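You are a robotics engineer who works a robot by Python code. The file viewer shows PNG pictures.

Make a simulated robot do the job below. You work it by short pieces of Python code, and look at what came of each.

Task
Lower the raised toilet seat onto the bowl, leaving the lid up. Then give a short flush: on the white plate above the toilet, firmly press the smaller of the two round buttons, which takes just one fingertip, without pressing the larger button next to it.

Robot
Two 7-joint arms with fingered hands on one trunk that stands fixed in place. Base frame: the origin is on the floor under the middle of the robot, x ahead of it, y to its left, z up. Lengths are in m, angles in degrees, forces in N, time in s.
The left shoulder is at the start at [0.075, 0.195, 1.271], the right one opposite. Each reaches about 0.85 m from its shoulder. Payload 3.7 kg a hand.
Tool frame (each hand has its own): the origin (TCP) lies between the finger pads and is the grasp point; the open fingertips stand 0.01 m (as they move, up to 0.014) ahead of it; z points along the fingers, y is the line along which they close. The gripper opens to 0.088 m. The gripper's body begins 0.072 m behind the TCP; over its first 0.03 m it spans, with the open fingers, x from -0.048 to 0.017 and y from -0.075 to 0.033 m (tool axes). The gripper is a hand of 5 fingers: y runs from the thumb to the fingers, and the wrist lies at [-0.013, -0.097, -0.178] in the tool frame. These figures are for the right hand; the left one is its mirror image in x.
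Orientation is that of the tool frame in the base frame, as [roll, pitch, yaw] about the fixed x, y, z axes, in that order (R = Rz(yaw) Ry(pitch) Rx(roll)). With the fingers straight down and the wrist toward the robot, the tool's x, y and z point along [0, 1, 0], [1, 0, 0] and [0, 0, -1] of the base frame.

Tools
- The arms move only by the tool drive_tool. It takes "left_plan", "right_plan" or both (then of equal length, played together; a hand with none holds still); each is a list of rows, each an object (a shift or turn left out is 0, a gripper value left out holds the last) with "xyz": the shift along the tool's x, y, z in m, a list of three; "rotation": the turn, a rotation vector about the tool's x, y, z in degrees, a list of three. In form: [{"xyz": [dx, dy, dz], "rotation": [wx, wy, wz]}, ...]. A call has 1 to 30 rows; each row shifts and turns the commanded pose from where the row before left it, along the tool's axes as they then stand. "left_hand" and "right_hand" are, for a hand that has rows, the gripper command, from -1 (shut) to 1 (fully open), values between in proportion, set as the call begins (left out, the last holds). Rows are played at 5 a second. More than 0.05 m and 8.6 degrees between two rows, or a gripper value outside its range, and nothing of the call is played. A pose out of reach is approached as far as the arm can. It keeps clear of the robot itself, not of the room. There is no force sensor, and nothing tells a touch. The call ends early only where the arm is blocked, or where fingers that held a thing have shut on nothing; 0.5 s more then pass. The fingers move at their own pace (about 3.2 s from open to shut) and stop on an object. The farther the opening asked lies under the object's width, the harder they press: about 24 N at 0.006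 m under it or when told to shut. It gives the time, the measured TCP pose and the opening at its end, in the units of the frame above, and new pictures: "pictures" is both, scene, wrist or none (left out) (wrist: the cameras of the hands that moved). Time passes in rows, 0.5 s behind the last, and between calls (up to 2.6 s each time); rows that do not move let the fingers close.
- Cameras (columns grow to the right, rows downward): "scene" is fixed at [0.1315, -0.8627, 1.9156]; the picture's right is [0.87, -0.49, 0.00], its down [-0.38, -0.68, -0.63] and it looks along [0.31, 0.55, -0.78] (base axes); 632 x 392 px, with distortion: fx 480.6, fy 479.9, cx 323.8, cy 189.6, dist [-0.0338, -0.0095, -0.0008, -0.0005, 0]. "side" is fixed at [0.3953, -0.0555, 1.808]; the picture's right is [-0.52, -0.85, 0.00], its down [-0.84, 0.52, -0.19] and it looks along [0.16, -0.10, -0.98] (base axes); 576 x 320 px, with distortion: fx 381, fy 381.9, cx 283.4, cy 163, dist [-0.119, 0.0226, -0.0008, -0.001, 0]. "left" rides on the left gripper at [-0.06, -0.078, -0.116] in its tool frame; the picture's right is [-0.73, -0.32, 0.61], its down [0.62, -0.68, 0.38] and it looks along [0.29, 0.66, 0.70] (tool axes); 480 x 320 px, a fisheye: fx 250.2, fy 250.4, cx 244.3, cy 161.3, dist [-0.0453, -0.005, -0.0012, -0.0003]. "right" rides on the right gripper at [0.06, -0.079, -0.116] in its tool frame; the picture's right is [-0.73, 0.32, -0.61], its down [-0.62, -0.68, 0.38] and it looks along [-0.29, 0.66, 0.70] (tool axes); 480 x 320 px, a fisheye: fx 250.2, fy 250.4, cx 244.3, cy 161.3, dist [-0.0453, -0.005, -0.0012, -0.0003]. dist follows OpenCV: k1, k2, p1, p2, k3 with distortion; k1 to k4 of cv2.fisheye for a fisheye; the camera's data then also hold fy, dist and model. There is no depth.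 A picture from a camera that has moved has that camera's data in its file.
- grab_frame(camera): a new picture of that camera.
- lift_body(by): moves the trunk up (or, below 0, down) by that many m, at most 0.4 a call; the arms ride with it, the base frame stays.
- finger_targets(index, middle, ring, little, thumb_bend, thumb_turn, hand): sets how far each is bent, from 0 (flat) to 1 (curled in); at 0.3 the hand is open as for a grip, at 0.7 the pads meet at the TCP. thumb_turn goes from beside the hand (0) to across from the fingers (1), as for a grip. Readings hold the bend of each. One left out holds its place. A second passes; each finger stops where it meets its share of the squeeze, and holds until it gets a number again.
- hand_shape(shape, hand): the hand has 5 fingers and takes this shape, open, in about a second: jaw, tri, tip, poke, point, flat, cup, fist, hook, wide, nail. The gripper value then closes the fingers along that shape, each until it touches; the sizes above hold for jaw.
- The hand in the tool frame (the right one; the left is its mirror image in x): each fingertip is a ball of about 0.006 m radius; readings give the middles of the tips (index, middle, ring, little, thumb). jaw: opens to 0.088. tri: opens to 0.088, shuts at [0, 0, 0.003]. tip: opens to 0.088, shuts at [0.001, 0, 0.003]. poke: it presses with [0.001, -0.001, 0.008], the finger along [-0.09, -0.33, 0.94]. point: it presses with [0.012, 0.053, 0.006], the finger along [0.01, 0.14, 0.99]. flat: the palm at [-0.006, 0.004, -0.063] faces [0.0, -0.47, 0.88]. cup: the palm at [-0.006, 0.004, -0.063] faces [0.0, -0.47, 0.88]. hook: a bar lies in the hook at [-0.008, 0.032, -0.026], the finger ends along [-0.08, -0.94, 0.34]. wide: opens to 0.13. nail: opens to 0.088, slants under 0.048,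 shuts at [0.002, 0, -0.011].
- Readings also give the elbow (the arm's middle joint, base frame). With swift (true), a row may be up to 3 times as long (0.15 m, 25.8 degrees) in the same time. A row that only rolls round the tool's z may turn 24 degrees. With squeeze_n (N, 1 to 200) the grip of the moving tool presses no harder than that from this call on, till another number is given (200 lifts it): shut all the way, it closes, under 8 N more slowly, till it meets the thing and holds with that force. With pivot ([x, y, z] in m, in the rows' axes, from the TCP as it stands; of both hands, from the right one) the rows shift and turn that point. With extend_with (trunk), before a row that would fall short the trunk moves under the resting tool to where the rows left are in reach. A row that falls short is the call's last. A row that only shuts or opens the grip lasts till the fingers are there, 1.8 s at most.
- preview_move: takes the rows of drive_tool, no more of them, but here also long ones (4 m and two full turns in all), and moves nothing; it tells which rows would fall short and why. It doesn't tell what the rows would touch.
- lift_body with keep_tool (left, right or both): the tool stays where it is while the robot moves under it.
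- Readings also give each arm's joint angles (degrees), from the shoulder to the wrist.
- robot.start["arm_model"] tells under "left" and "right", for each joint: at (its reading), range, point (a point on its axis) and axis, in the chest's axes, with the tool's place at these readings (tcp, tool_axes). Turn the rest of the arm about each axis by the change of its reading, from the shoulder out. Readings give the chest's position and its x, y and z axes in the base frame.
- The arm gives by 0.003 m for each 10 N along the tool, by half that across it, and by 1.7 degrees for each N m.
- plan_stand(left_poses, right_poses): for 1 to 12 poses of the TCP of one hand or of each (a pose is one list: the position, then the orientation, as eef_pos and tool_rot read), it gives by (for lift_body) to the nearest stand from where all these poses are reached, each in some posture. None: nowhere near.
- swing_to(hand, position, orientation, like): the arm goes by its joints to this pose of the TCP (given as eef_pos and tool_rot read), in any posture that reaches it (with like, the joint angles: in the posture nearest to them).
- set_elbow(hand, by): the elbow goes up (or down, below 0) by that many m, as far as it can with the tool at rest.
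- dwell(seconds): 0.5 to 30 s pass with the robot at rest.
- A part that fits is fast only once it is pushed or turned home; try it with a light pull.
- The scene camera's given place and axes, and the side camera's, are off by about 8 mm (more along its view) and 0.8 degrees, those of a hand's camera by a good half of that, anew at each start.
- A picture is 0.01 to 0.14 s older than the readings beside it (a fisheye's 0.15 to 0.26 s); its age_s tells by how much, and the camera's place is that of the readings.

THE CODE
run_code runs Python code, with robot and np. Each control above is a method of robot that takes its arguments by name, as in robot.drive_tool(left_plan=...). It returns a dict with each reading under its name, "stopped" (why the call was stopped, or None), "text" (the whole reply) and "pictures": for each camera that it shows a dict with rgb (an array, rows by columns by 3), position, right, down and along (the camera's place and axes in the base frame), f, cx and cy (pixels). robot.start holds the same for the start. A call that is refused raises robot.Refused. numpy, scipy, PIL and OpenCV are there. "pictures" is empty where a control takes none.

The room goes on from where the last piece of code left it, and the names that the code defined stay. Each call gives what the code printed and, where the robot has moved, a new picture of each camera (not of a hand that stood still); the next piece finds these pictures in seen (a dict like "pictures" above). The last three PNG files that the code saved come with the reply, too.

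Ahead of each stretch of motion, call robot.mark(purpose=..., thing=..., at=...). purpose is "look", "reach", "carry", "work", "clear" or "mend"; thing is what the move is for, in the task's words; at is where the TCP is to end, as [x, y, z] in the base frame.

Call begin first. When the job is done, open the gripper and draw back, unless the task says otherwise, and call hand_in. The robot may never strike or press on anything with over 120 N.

Request:
begin()

```text
The code runs in /workdir/runs/start0.
clock: 0.0
left_eef_pos: [0.5112, 0.0831, 1.2115]
left_tool_rot: [-180.0, 0.0, 90.1]
left_opening: 0.0874
left_shape: jaw
left_bend: [0.3, 0.3, 0.3, 0.3, 0.3, 0.97]
left_fingertips: [[-0.0044, 0.0495, 0.0022], [0.0089, 0.0505, 0.0022], [0.023, 0.0497, 0.0004], [0.0363, 0.048, -0.0158], [-0.0005, -0.0498, 0.0014]]
left_joint angles: [82.5, 32.5, -52.9, 120.1, 55.9, -112.4, 67.0]
left_elbow: [0.366, 0.353, 1.2286]
right_eef_pos: [0.4077, -0.3764, 1.1906]
right_tool_rot: [180.0, 0.0, 90.2]
right_opening: 0.0877
right_shape: jaw
right_bend: [0.3, 0.3, 0.3, 0.3, 0.3, 0.97]
right_fingertips: [[0.0049, 0.0489, 0.002], [-0.0089, 0.0497, 0.0029], [-0.0235, 0.0501, 0.0], [-0.0358, 0.0478, -0.0158], [-0.0004, -0.0504, 0.0014]]
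right_joint angles: [-5.2, 75.4, 40.2, 131.3, 77.5, -90.8, 31.0]
right_elbow: [0.0857, -0.5222, 1.2036]
trunk travel left (down, up): [-0.289, 0.126]
chest position: [0.0556, 0.0005, 1.273]
chest axes: [[0.9965, 0.0002, -0.0837], [-0.0002, 1.0, 0.0], [0.0837, 0.0, 0.9965]]
at 0 s; pictures: scene, right, left, side
```

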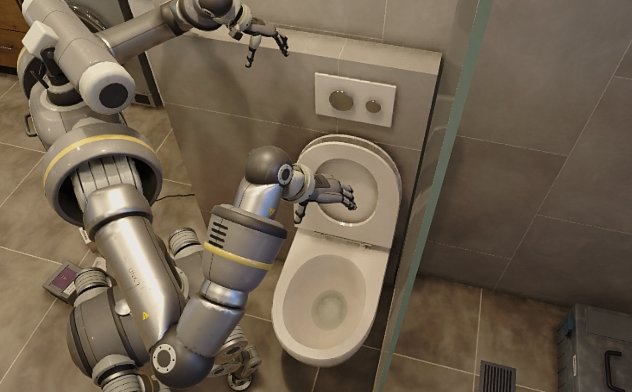

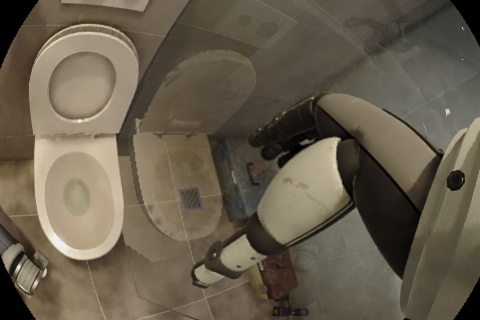

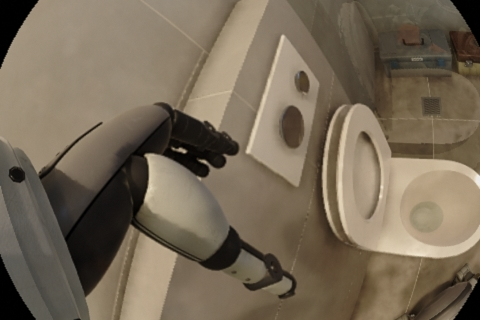

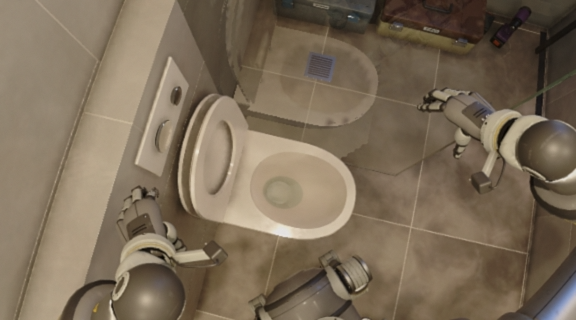

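```python
import pprint
from PIL import Image
s=robot.start
for k,v in s.items():
    if k!='pictures': 
        print(k, v if k!='text' else '...')
for k,p in s['pictures'].items():
    print(k,{a:(b if a!='rgb' else b.shape) for a,b in p.items()})
P0=s['pictures']
for k in ['scene','side','right']:
    im=Image.fromarray(P0[k]['rgb']); im.resize((im.width*3,im.height*3),Image.LANCZOS).save(f'{k}0.png')
```

```text
stopped None
text ...
clock 0.0
left_eef_pos [0.5112, 0.0831, 1.2115]
left_tool_rot [-180.0, 0.0, 90.1]
left_opening 0.0874
left_shape jaw
left_bend [0.3, 0.3, 0.3, 0.3, 0.3, 0.97]
left_fingertips [[-0.0044, 0.0495, 0.0022], [0.0089, 0.0505, 0.0022], [0.023, 0.0497, 0.0004], [0.0363, 0.048, -0.0158], [-0.0005, -0.0498, 0.0014]]
left_joint angles [82.5, 32.5, -52.9, 120.1, 55.9, -112.4, 67.0]
left_elbow [0.366, 0.353, 1.2286]
right_eef_pos [0.4077, -0.3764, 1.1906]
right_tool_rot [180.0, 0.0, 90.2]
right_opening 0.0877
right_shape jaw
right_bend [0.3, 0.3, 0.3, 0.3, 0.3, 0.97]
right_fingertips [[0.0049, 0.0489, 0.002], [-0.0089, 0.0497, 0.0029], [-0.0235, 0.0501, 0.0], [-0.0358, 0.0478, -0.0158], [-0.0004, -0.0504, 0.0014]]
right_joint angles [-5.2, 75.4, 40.2, 131.3, 77.5, -90.8, 31.0]
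right_elbow [0.0857, -0.5222, 1.2036]
trunk travel left (down, up) [-0.289, 0.126]
chest position [0.0556, 0.0005, 1.273]
chest axes [[0.9965, 0.0002, -0.0837], [-0.0002, 1.0, 0.0], [0.0837, 0.0, 0.9965]]
arm_model {'left': {'at': [82.49, 32.47, -52.86, 120.07, 55.89, -112.41, 67.04], 'range': [[-66.0, 170.0], [-23.0, 147.0], [-147.0, 147.0], [2.0, 144.0], [-164.0, 164.0], [-115.0, 115.0], [-172.0, 172.0]], 'point': [[0.02, 0.125, 0.0], [0.02, 0.195, 0.0], [0.1035, 0.2486, -0.011], [0.3135, 0.3535, -0.0204], [0.3443, 0.2736, 0.0365], [0.3477, 0.0959, 0.1461], [0.3844, 0.0959, 0.1051]], 'axis': [[0.0, -1.0, 0.0], [0.1307, 0.0, 0.9914], [-0.8365, -0.5368, 0.1103], [0.2172, -0.5094, -0.8326], [-0.0163, 0.851, -0.5249], [-0.6863, -0.3913, -0.6131], [-0.6661, -0.0006, 0.7459]], 'slides': [False, False, False, False, False, False, False], 'tcp': [0.4591, 0.0833, -0.023], 'tool_axes': [[-0.0014, 1.0, -0.0005], [0.9965, 0.0015, 0.0831], [0.0831, -0.0004, -0.9965]]}, 'right': {'at': [-5.19, 75.39, 40.16, 131.28, 77.5, -90.75, 31.04], 'range': [[-66.0, 170.0], [-23.0, 147.0], [-147.0, 147.0], [2.0, 144.0], [-164.0, 164.0], [-115.0, 115.0], [-172.0, 172.0]], 'point': [[0.02, -0.125, 0.0], [0.02, -0.195, 0.0], [0.0177, -0.2916, -0.0251], [0.0369, -0.5219, -0.067], [0.1145, -0.4962, -0.0047], [0.2459, -0.3884, 0.1167], [0.2826, -0.3883, 0.0757]], 'axis': [[0.0, -1.0, 0.0], [-0.9959, 0.0, 0.0904], [-0.0228, -0.9677, -0.2512], [-0.5755, -0.1928, 0.7948], [0.6294, 0.5162, 0.5809], [0.3853, -0.8565, 0.3435], [0.6665, 0.0009, -0.7455]], 'slides': [False, False, False, False, False, False, False], 'tcp': [0.3574, -0.3756, -0.0524], 'tool_axes': [[-0.0011, 1.0, 0.0002], [0.9965, 0.0011, 0.0837], [0.0837, 0.0003, -0.9965]]}}
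scene {'position': array([ 0.1315, -0.8627,  1.9156]), 'right': array([ 0.8745, -0.4851,  0.    ]), 'down': array([-0.3762, -0.6782, -0.6312]), 'along': array([ 0.3062,  0.552 , -0.7756]), 'f': 480.6, 'cx': 323.8, 'cy': 189.6, 'fy': 479.9, 'dist': array([-0.0338, -0.0095, -0.0008, -0.0005,  0.    ]), 'model': 'radial', 'age_s': 0.111, 'rgb': (392, 632, 3)}
right {'position': array([ 0.3293, -0.317 ,  1.3065]), 'right': array([ 0.3245, -0.7249,  0.6076]), 'down': array([-0.6799, -0.6254, -0.383 ]), 'along': array([ 0.6575, -0.2887, -0.6958]), 'f': 250.2, 'cx': 244.3, 'cy': 161.3, 'fy': 250.4, 'dist': array([-0.0453, -0.005 , -0.0012, -0.0003]), 'model': 'fisheye', 'age_s': 0.214, 'rgb': (320, 480, 3)}
left {'position': array([0.4314, 0.0226, 1.328 ]), 'right': array([-0.3211, -0.7264, -0.6076]), 'down': array([-0.6823,  0.6225, -0.3836]), 'along': array([ 0.6568,  0.2913, -0.6955]), 'f': 250.2, 'cx': 244.3, 'cy': 161.3, 'fy': 250.4, 'dist': array([-0.0453, -0.005 , -0.0012, -0.0003]), 'model': 'fisheye', 'age_s': 0.173, 'rgb': (320, 480, 3)}
side {'position': array([ 0.3953, -0.0555,  1.808 ]), 'right': array([-0.5249, -0.8511,  0.    ]), 'down': array([-0.8361,  0.5157, -0.187 ]), 'along': array([ 0.1591, -0.0981, -0.9824]), 'f': 381.0, 'cx': 283.4, 'cy': 163.0, 'fy': 381.9, 'dist': array([-0.119 ,  0.0226, -0.0008, -0.001 ,  0.    ]), 'model': 'radial', 'age_s': 0.129, 'rgb': (320, 576, 3)}
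at 0 s; pictures: scene0.png, side0.png, right0.png
```

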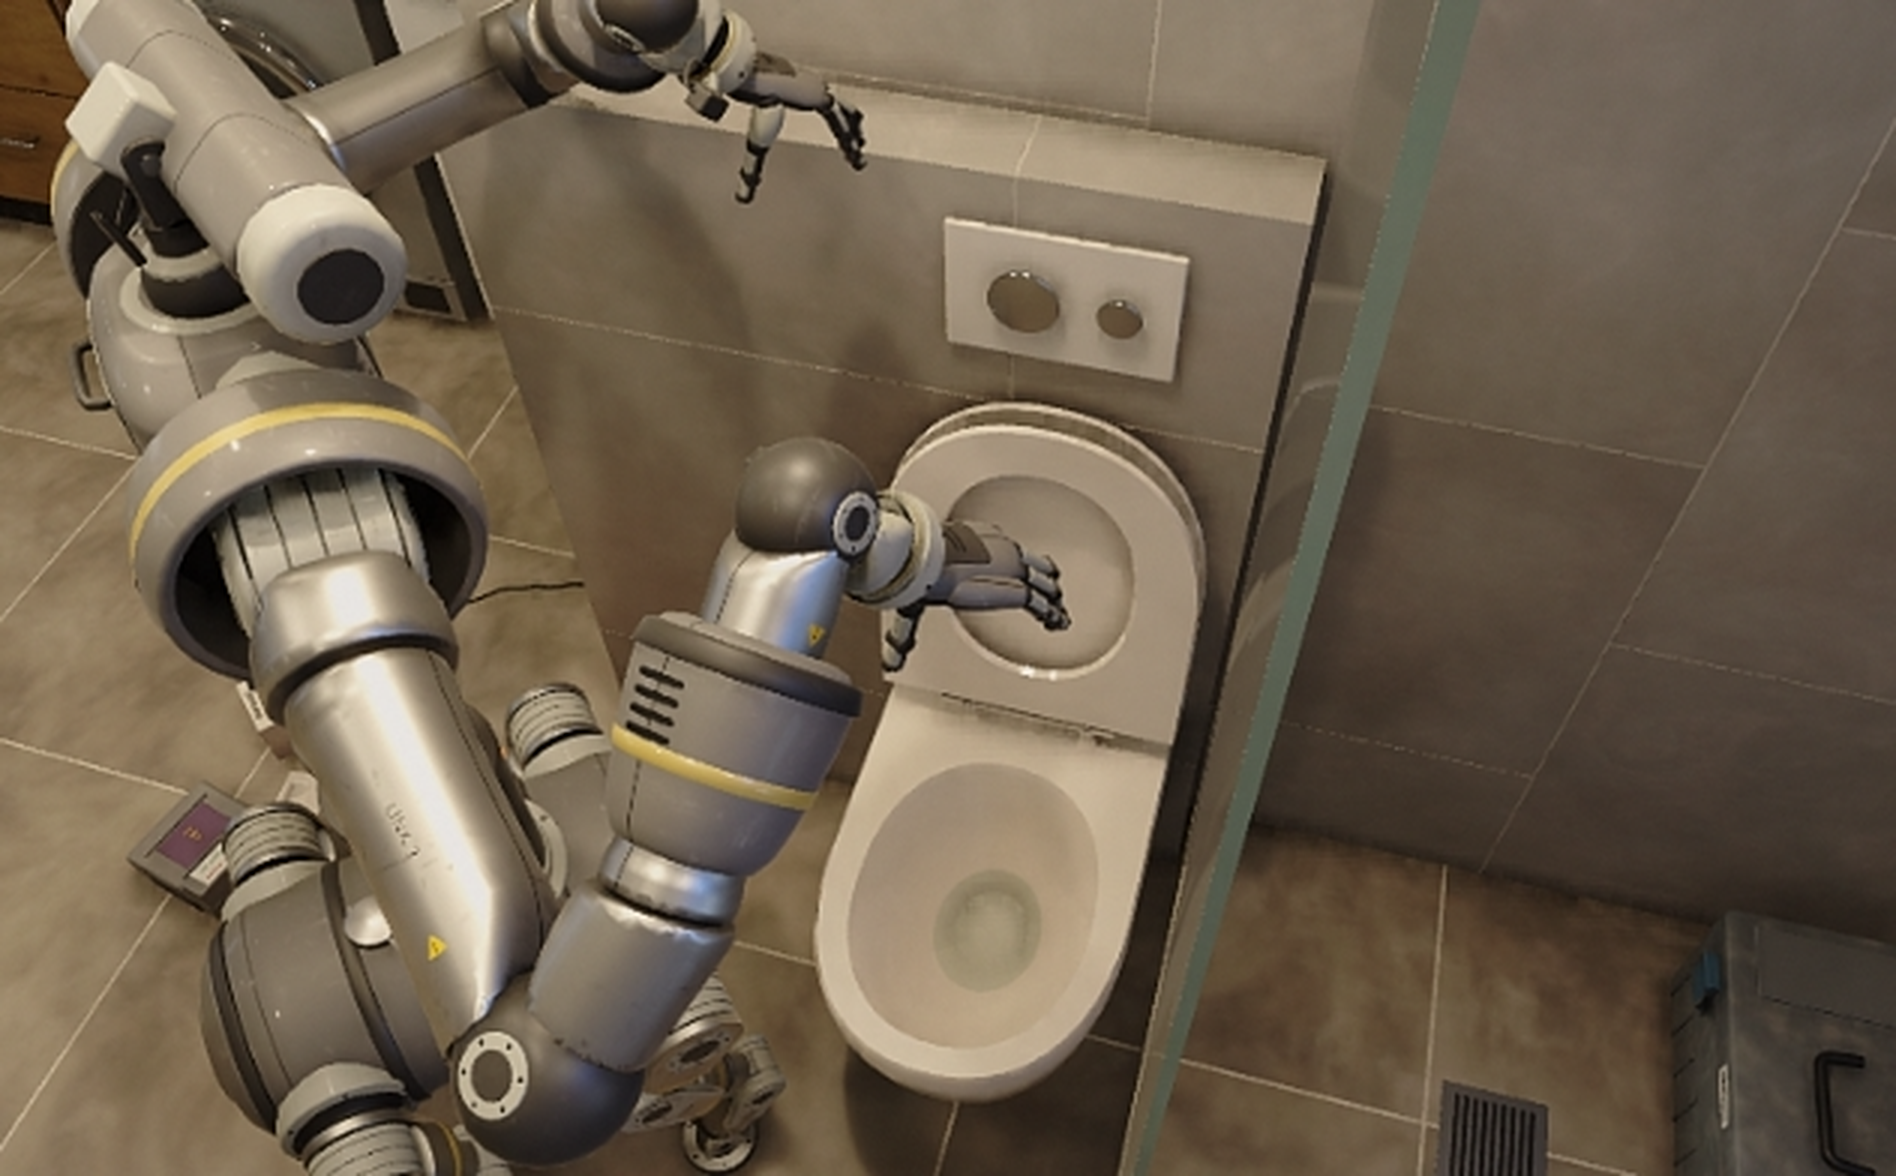

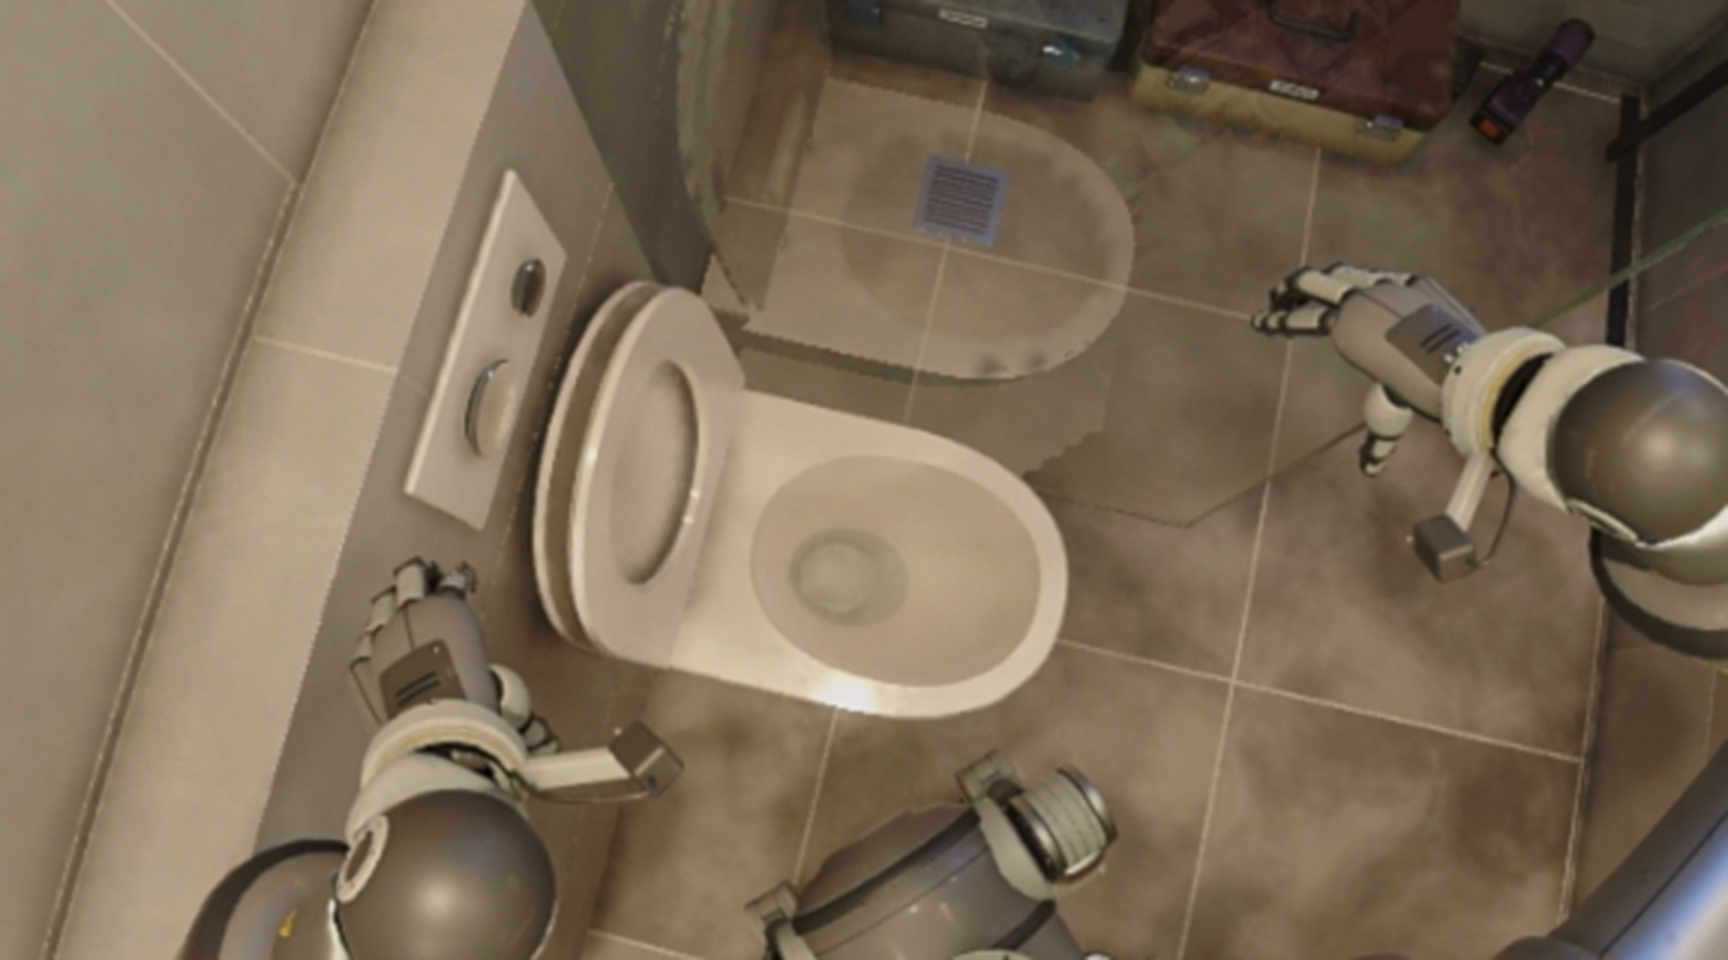

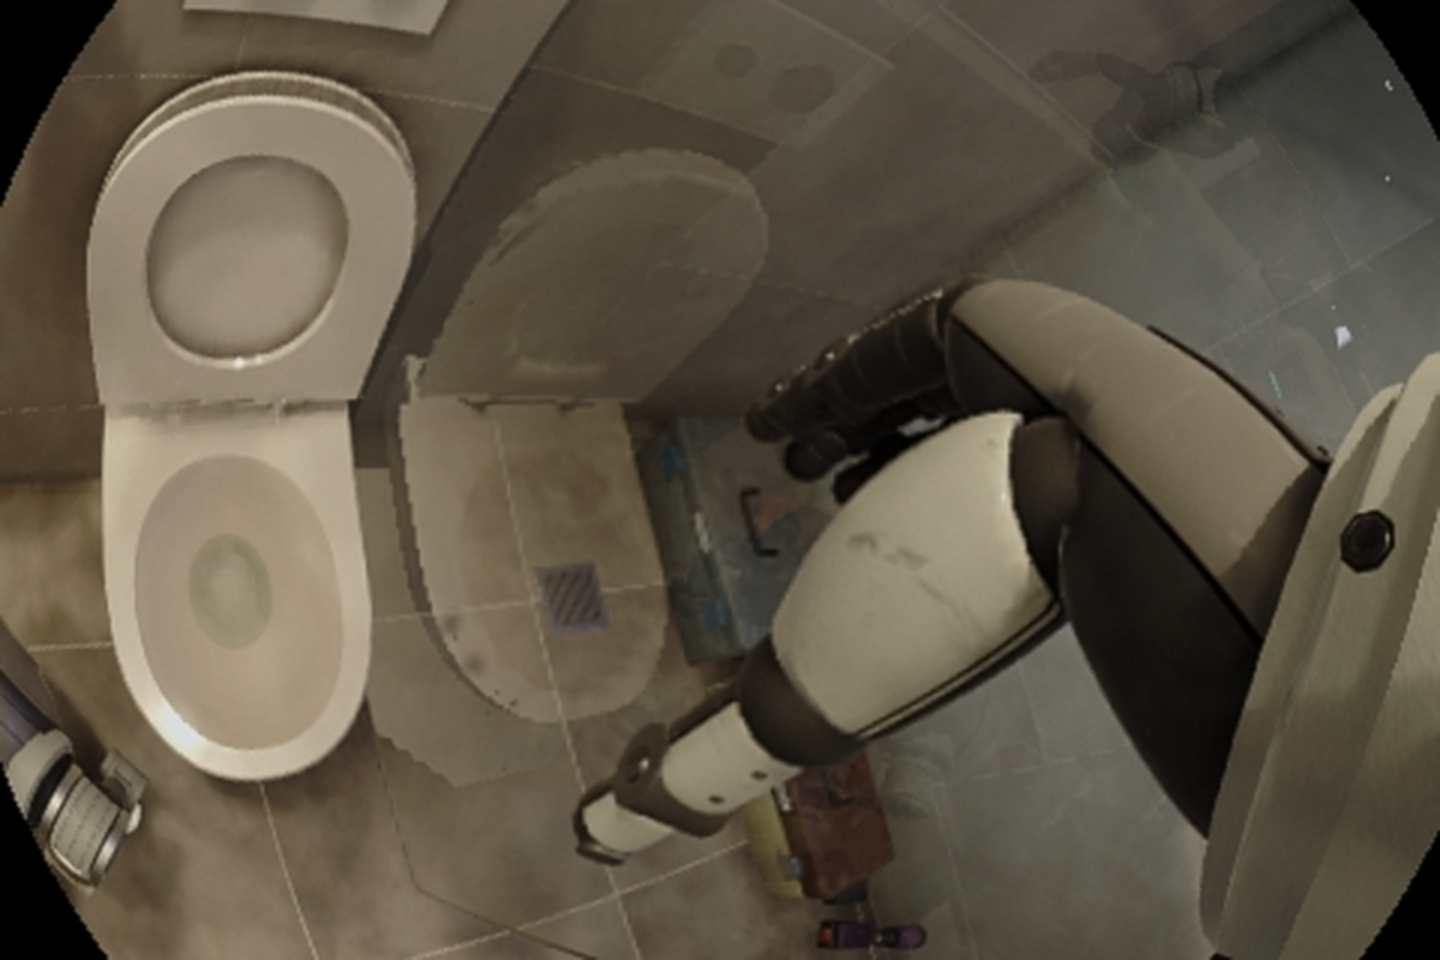

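```python
import cv2
from PIL import ImageDraw
from scipy.spatial.transform import Rotation as Rot
from scipy.optimize import least_squares
np.set_printoptions(precision=4,suppress=True,linewidth=160)
def K(c): return np.array([[c['f'],0,c['cx']],[0,c['fy'],c['cy']],[0,0,1.]])
def Rc(c):
    M=np.array([c['right'],c['down'],c['along']]).T
    U,_,V=np.linalg.svd(M); return U@V
def ray(c,uv):
    p=np.array(uv,float).reshape(-1,1,2)
    if c['model']=='fisheye': n=cv2.fisheye.undistortPoints(p,K(c),np.array(c['dist'],float))
    else: n=cv2.undistortPoints(p,K(c),np.array(c['dist'],float))
    n=n.reshape(-1,2); d=np.c_[n,np.ones(len(n))]@Rc(c).T
    d/=np.linalg.norm(d,axis=1)[:,None]
    return d[0] if np.ndim(uv)==1 else d
def proj(c,X):
    Y=(np.array(X,float).reshape(-1,3)-c['position'])@Rc(c)
    if c['model']=='fisheye':
        r=np.hypot(Y[:,0],Y[:,1]); th=np.arctan2(r,Y[:,2]); k=c['dist']
        td=th*(1+k[0]*th**2+k[1]*th**4+k[2]*th**6+k[3]*th**8)
        u=np.c_[c['f']*td*Y[:,0]/r+c['cx'],c['fy']*td*Y[:,1]/r+c['cy']]
    else: u=cv2.projectPoints(Y.reshape(-1,1,3),np.zeros(3),np.zeros(3),K(c),np.array(c['dist'],float))[0].reshape(-1,2)
    return u[0] if np.ndim(X)==1 else u
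def tri(obs):
    A=np.zeros((3,3));b=np.zeros(3)
    for c,uv in obs:
        d=ray(c,uv);M=np.eye(3)-np.outer(d,d);A+=M;b+=M@c['position']
    X=np.linalg.solve(A,b)
    return X,[np.round(proj(c,X)-uv,1) for c,uv in obs]
def onplane(c,uv,p0,n):
    d=ray(c,uv); t=((np.array(p0)-c['position'])@n)/(d@n); return c['position']+(d*t if np.ndim(uv)==1 else d*t[:,None])
def crop(c,box,sc,name,pts=None,grid=10,lines=None,gain=None):
    x0,y0,x1,y1=box
    a=c['rgb']
    if gain: a=np.clip(255*(a/255.)**gain,0,255).astype(np.uint8)
    im=Image.fromarray(a).crop(box).resize(((x1-x0)*sc,(y1-y0)*sc),Image.BICUBIC)
    d=ImageDraw.Draw(im)
    f=lambda u,v:((u-x0+.5)*sc,(v-y0+.5)*sc)
    if grid:
        for x in range(-(-x0//grid)*grid,x1,grid):
            X=f(x,0)[0]; d.line([(X,0),(X,8)],fill=(255,255,0)); d.text((X+2,8),str(x),fill=(255,255,0))
            for y in range(-(-y0//grid)*grid,y1,grid):
                X,Y=f(x,y); d.ellipse([X-1,Y-1,X+1,Y+1],fill=(0,255,255))
        for y in range(-(-y0//grid)*grid,y1,grid):
            Y=f(0,y)[1]; d.line([(0,Y),(8,Y)],fill=(255,255,0)); d.text((10,Y-5),str(y),fill=(255,255,0))
    if pts is not None:
        for u in np.array(proj(c,pts)).reshape(-1,2):
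            X,Y=f(*u); d.ellipse([X-2,Y-2,X+2,Y+2],fill=(255,0,0))
    if lines:
        for L,col in lines:
            d.line([f(*u) for u in proj(c,L)],fill=col,width=1)
    im.save(name)
r=robot.grab_frame(camera='scene'); print(r.keys(), r.get('clock'))
crop(P0['scene'],(290,55,420,175),10,'a.png')
crop(P0['side'],(120,45,260,235),7,'b.png')
crop(P0['left'],(220,20,420,270),5,'c.png')
```

```text
dict_keys(['stopped', 'text', 'taken', 'pictures']) None
at 0 s; pictures: a.png, b.png, c.png
```

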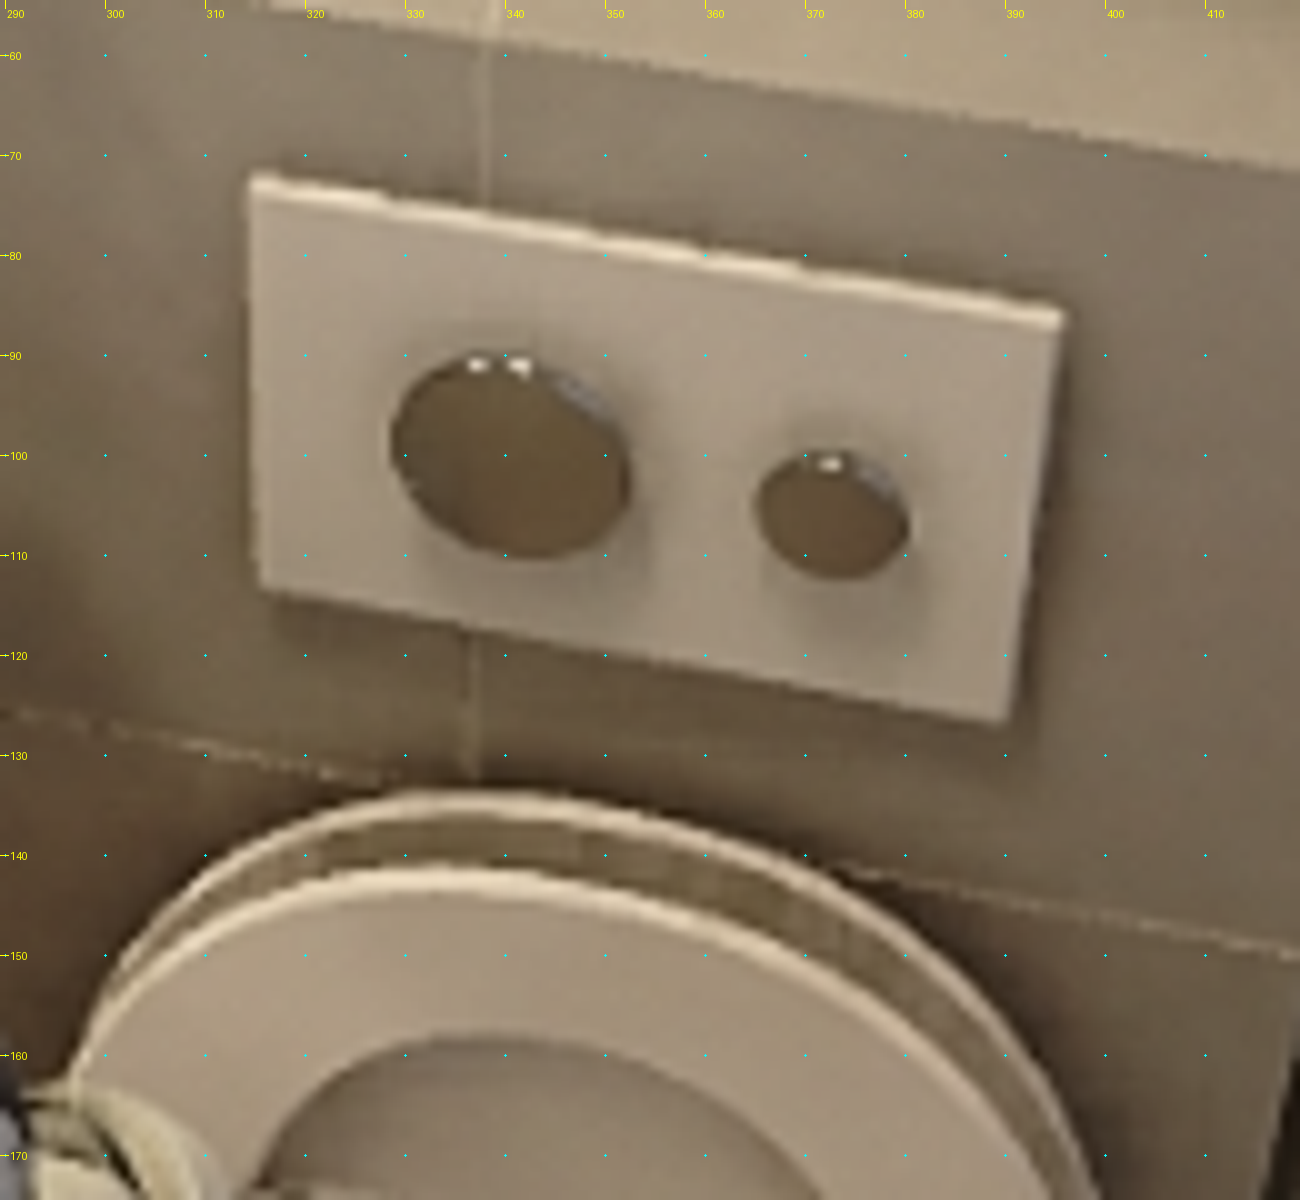

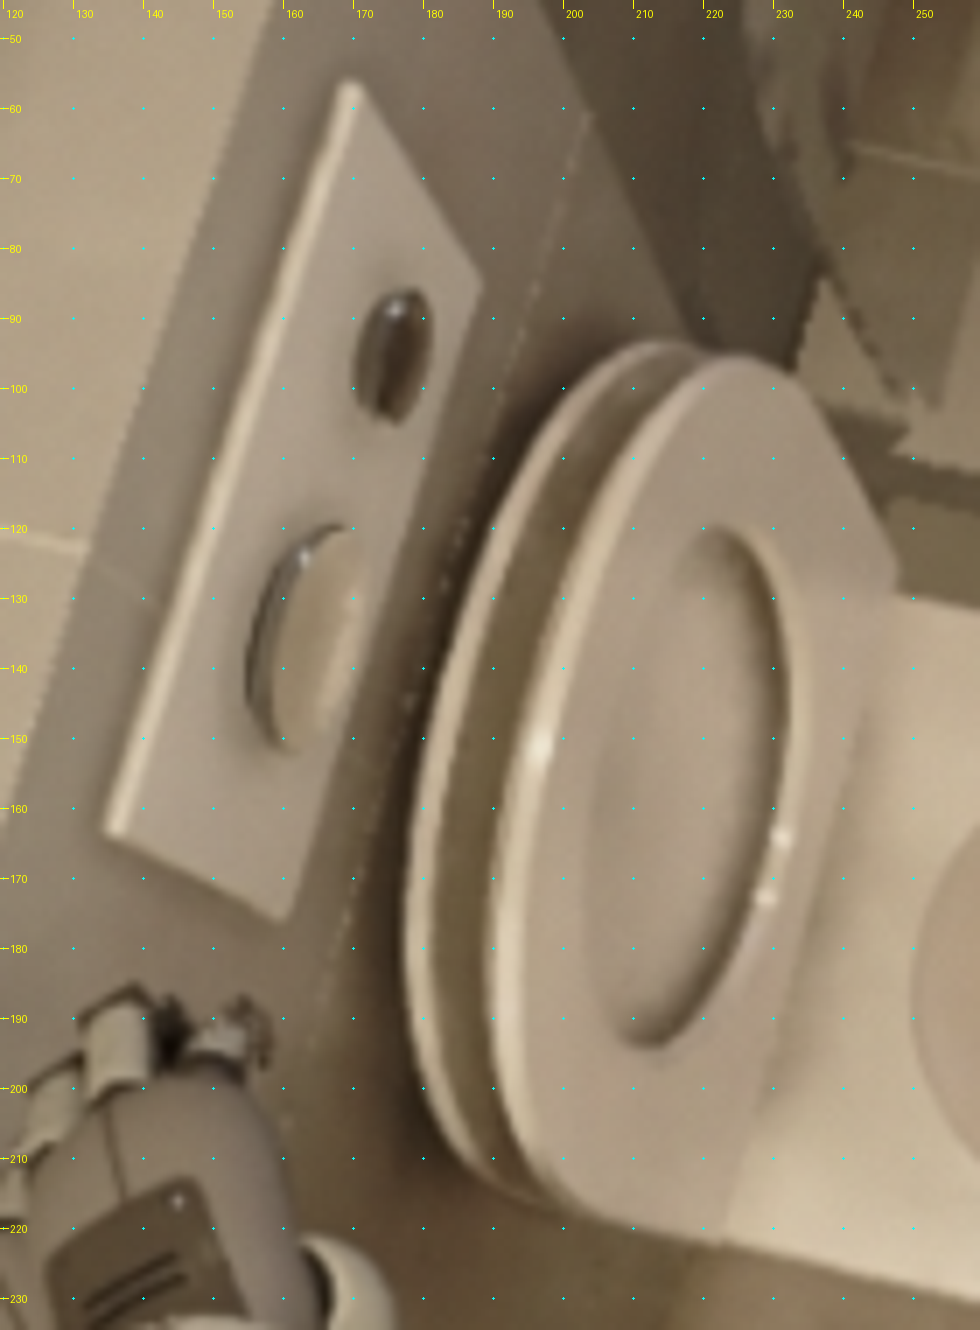

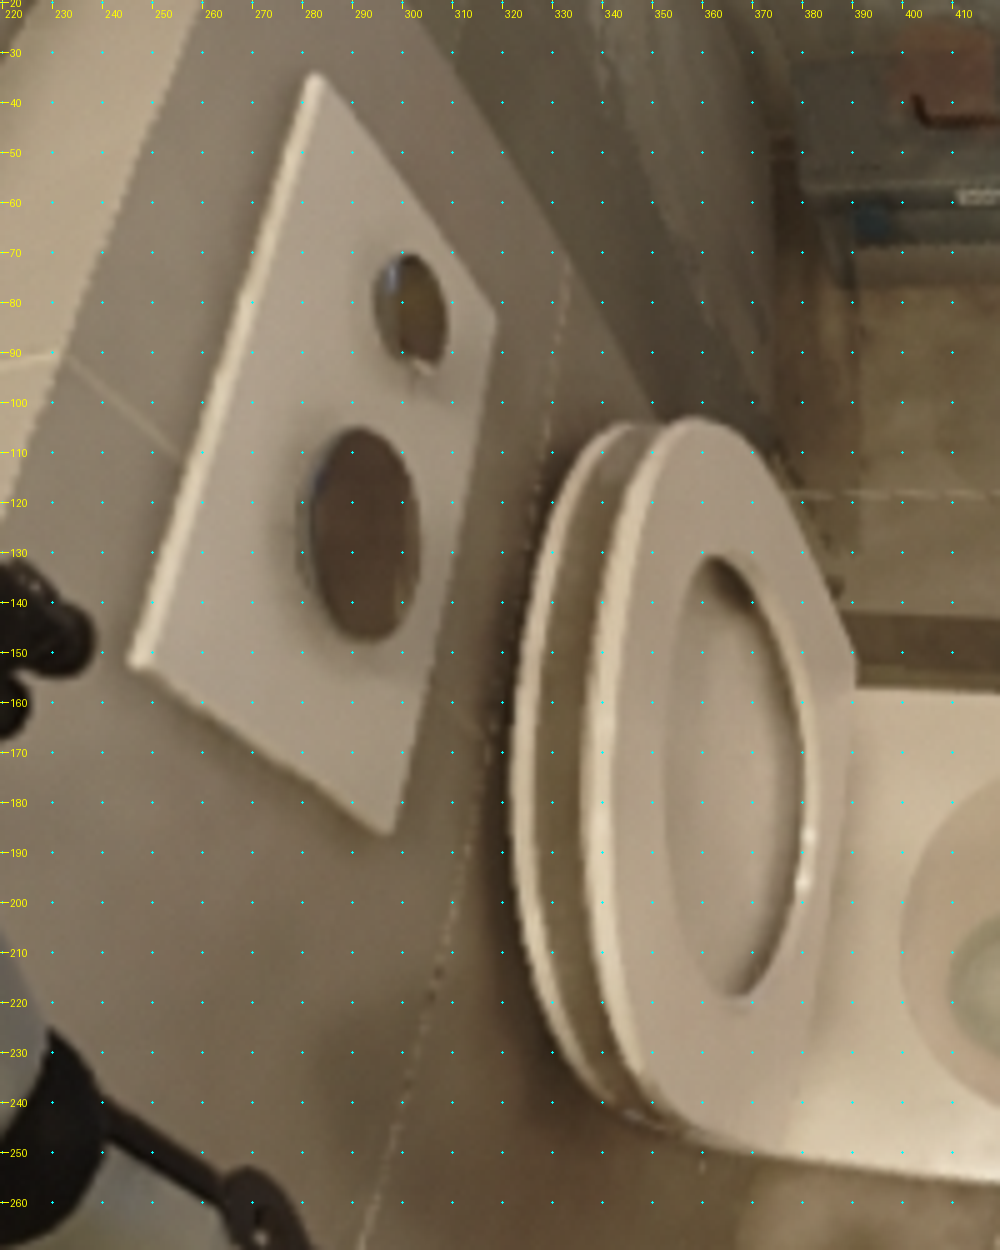

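```python
def avg(cam,n=6):
    fr=[robot.grab_frame(camera=cam)['pictures'][cam] for _ in range(n)]
    c=dict(fr[-1]); c['rgb']=np.mean([f['rgb'] for f in fr],axis=0).round().astype(np.uint8)
    print(cam,np.std(fr[0]['rgb'].astype(float)-fr[-1]['rgb']))
    return c
A0={k:avg(k) for k in P0}
sc,sd,lf,rt=[A0[k] for k in ['scene','side','left','right']]
F={'TL':dict(scene=(314.3,74),side=(137.3,164),left=(249.6,153)),
'TR':dict(scene=(395.8,87.5),side=(171.3,56.3),left=(284,34.3)),
'BR':dict(scene=(390.2,126.8),side=(188.6,85),left=(319.2,83),right=(143.2,11.2)),
'BL':dict(scene=(315.4,113),side=(160.7,176.5),left=(298,186.7),right=(61,2.3)),
'small':dict(scene=(372.6,106.8),side=(177,95.5),left=(303,82.3)),
'big':dict(scene=(340.4,100.9),side=(165,136),left=(292.8,126.5)),
'seatBR':dict(scene=(390.3,248.2),side=(248,126),left=(391,151),right=(119.3,132.7)),
'grout':dict(scene=(338,58.6),side=(132.3,123),left=(231.5,90.5))}
for k,o in F.items():
    print(k,*tri([(A0[c],np.array(uv)) for c,uv in o.items()]))
crop(rt,(20,0,160,150),8,'a.png')
crop(rt,(20,125,160,275),8,'b.png')
crop(sc,(262,125,422,375),5,'c.png')
```

```text
scene 1.0845429663494384
right 3.6757395688440258
left 5.916718310110957
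side 1.0830167488200428
TL [0.6541 0.1128 1.0858] [array([ 3.7, -3.8]), array([3.5, 1.7]), array([2.1, 6.2])]
TR [ 0.8128 -0.0513  1.094 ] [array([ 2.9, -4.5]), array([3.4, 2.3]), array([2.2, 3.4])]
BR [ 0.81   -0.0511  0.9549] [array([ 2. , -5.4]), array([2.4, 0.6]), array([0.8, 1.4]), array([-1.4,  3.2])]
BL [0.651  0.1095 0.9524] [array([ 2.6, -5.5]), array([3. , 0.1]), array([-0. ,  2.1]), array([-2.3,  4.2])]
small [ 0.7689 -0.0173  1.0169] [array([ 3.2, -3.9]), array([3. , 1.9]), array([2. , 3.9])]
big [0.7028 0.0489 1.0158] [array([ 3.4, -3.7]), array([2.9, 1.5]), array([2.2, 5. ])]
seatBR [ 0.8052 -0.1581  0.4486] [array([ 2. , -4.8]), array([ 0.9, -1.2]), array([-0.2,  2.2]), array([-0.3,  4. ])]
grout [0.7027 0.071  1.1482] [array([ 3.1, -4.5]), array([4. , 2.5]), array([2.8, 4.8])]
at 0 s; pictures: a.png, b.png, c.png
```

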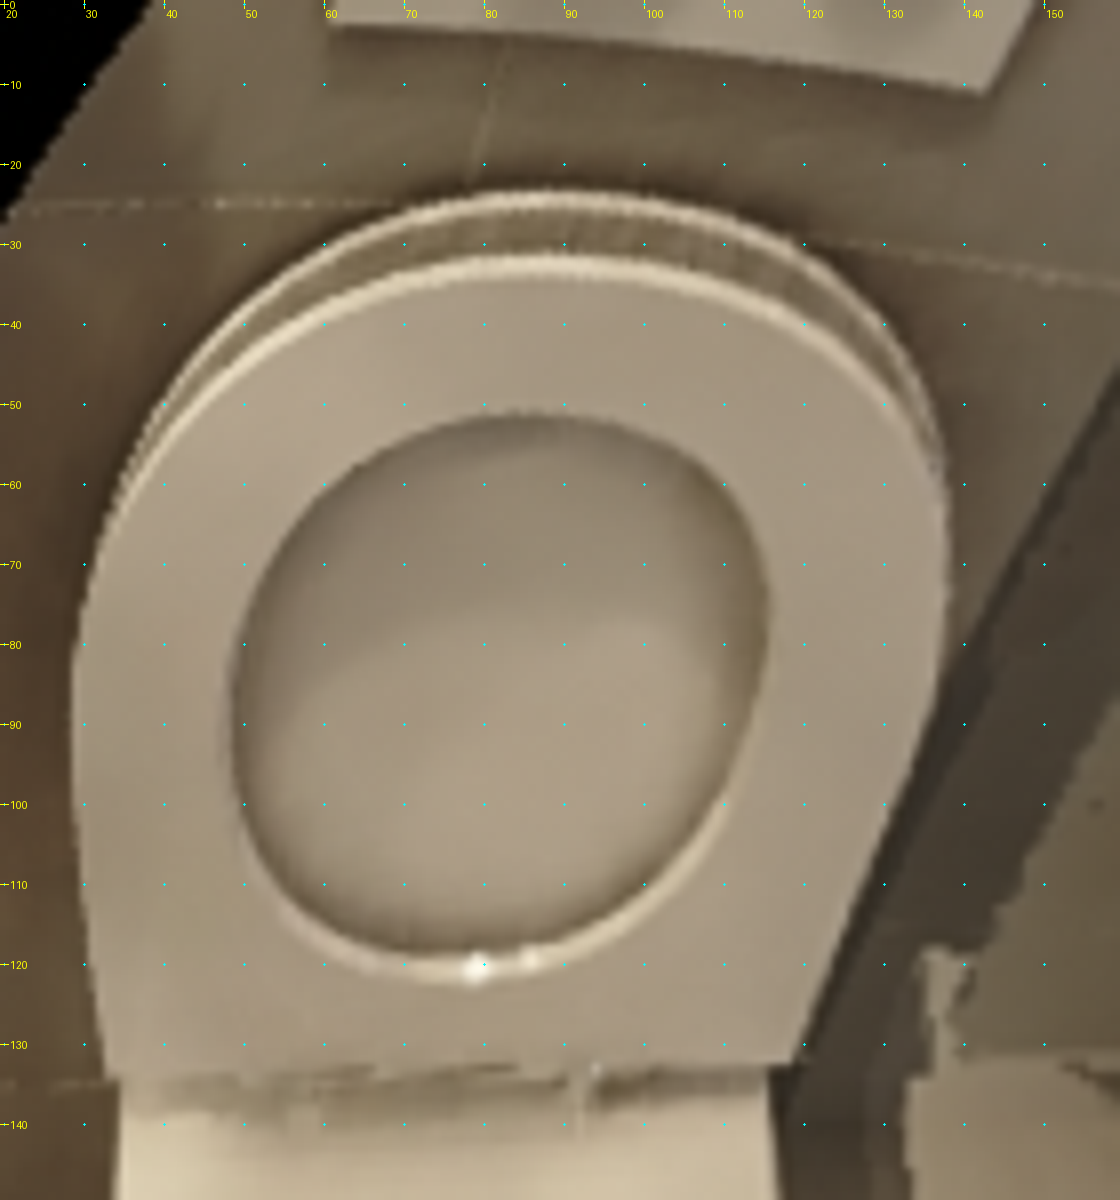

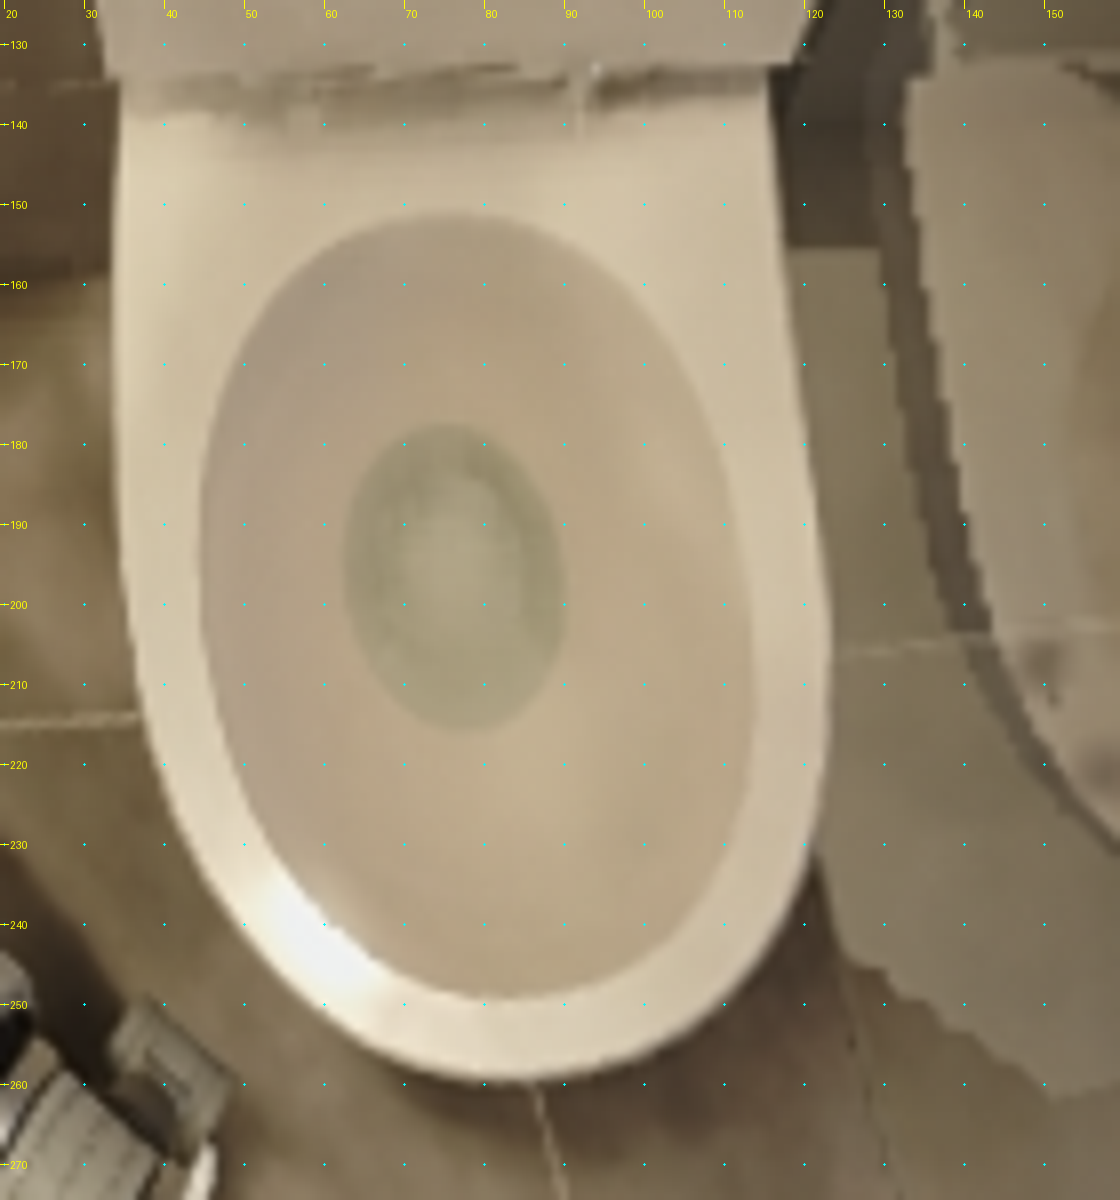

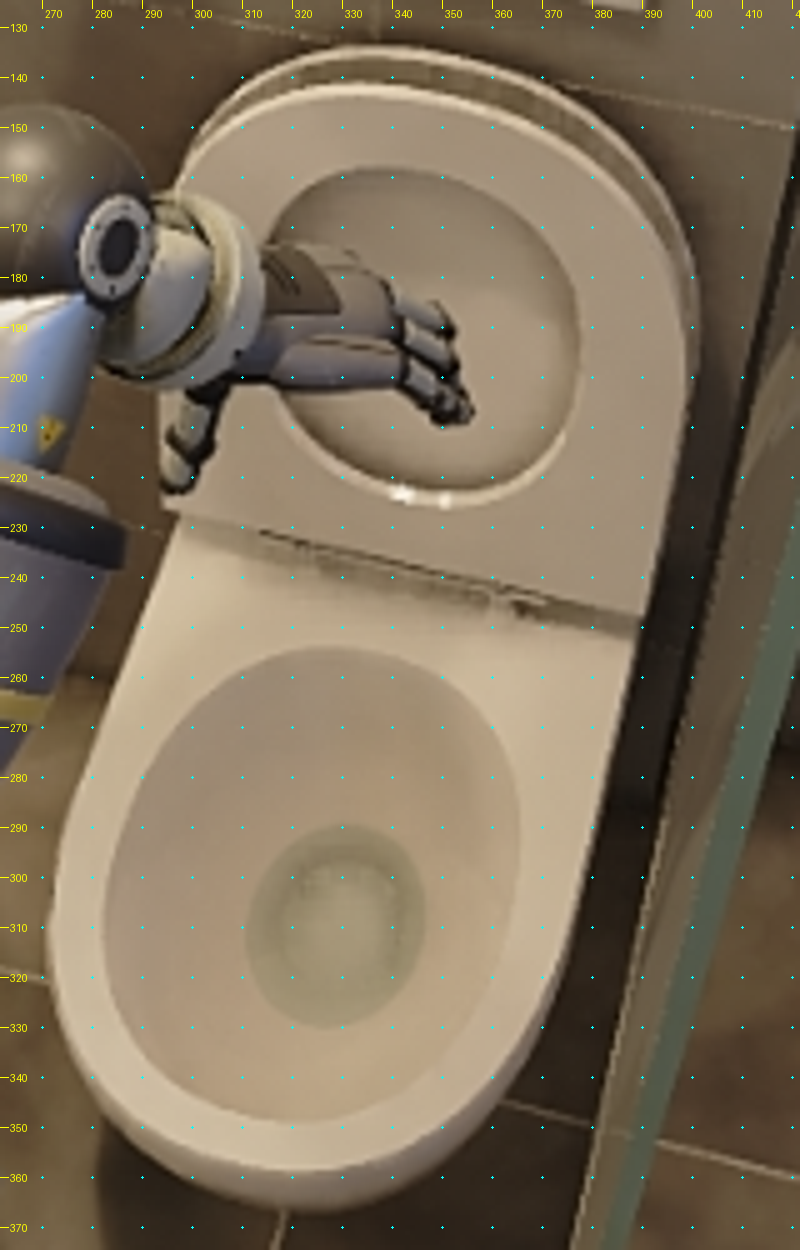

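```python
def Rtool(rpy): return Rot.from_euler('xyz',rpy,degrees=True).as_matrix()
def tips(s,h): return np.array(s[h+'_eef_pos'])+np.array(s[h+'_fingertips'])@Rtool(s[h+'_tool_rot']).T
def wristp(s,h): return np.array(s[h+'_eef_pos'])+Rtool(s[h+'_tool_rot'])@np.array([-0.013 if h=='right' else 0.013,-0.097,-0.178])
kp=np.vstack([tips(s,'left'),tips(s,'right'),wristp(s,'left'),wristp(s,'right'),s['right_elbow'],lf['position'],rt['position']])
def mont(names,out):
    ims=[Image.open(n).copy() for n in names]; W=sum(i.width for i in ims);H=max(i.height for i in ims)
    m=Image.new('RGB',(W,H));x=0
    for i in ims: m.paste(i,(x,0));x+=i.width
    m.save(out)
crop(sc,(220,5,300,85),10,'t1.bmp',kp);crop(sc,(280,160,370,240),10,'t2.bmp',kp);mont(['t1.bmp','t2.bmp'],'a.png')
crop(sd,(110,175,200,265),9,'t1.bmp',kp);crop(sd,(405,80,495,170),9,'t2.bmp',kp);mont(['t1.bmp','t2.bmp'],'b.png')
crop(rt,(175,115,305,305),6,'t1.bmp',kp[5:10]);crop(lf,(175,115,305,305),6,'t2.bmp',kp[:5]);mont(['t1.bmp','t2.bmp'],'c.png')
```

```text
at 0 s; pictures: a.png, b.png, c.png
```

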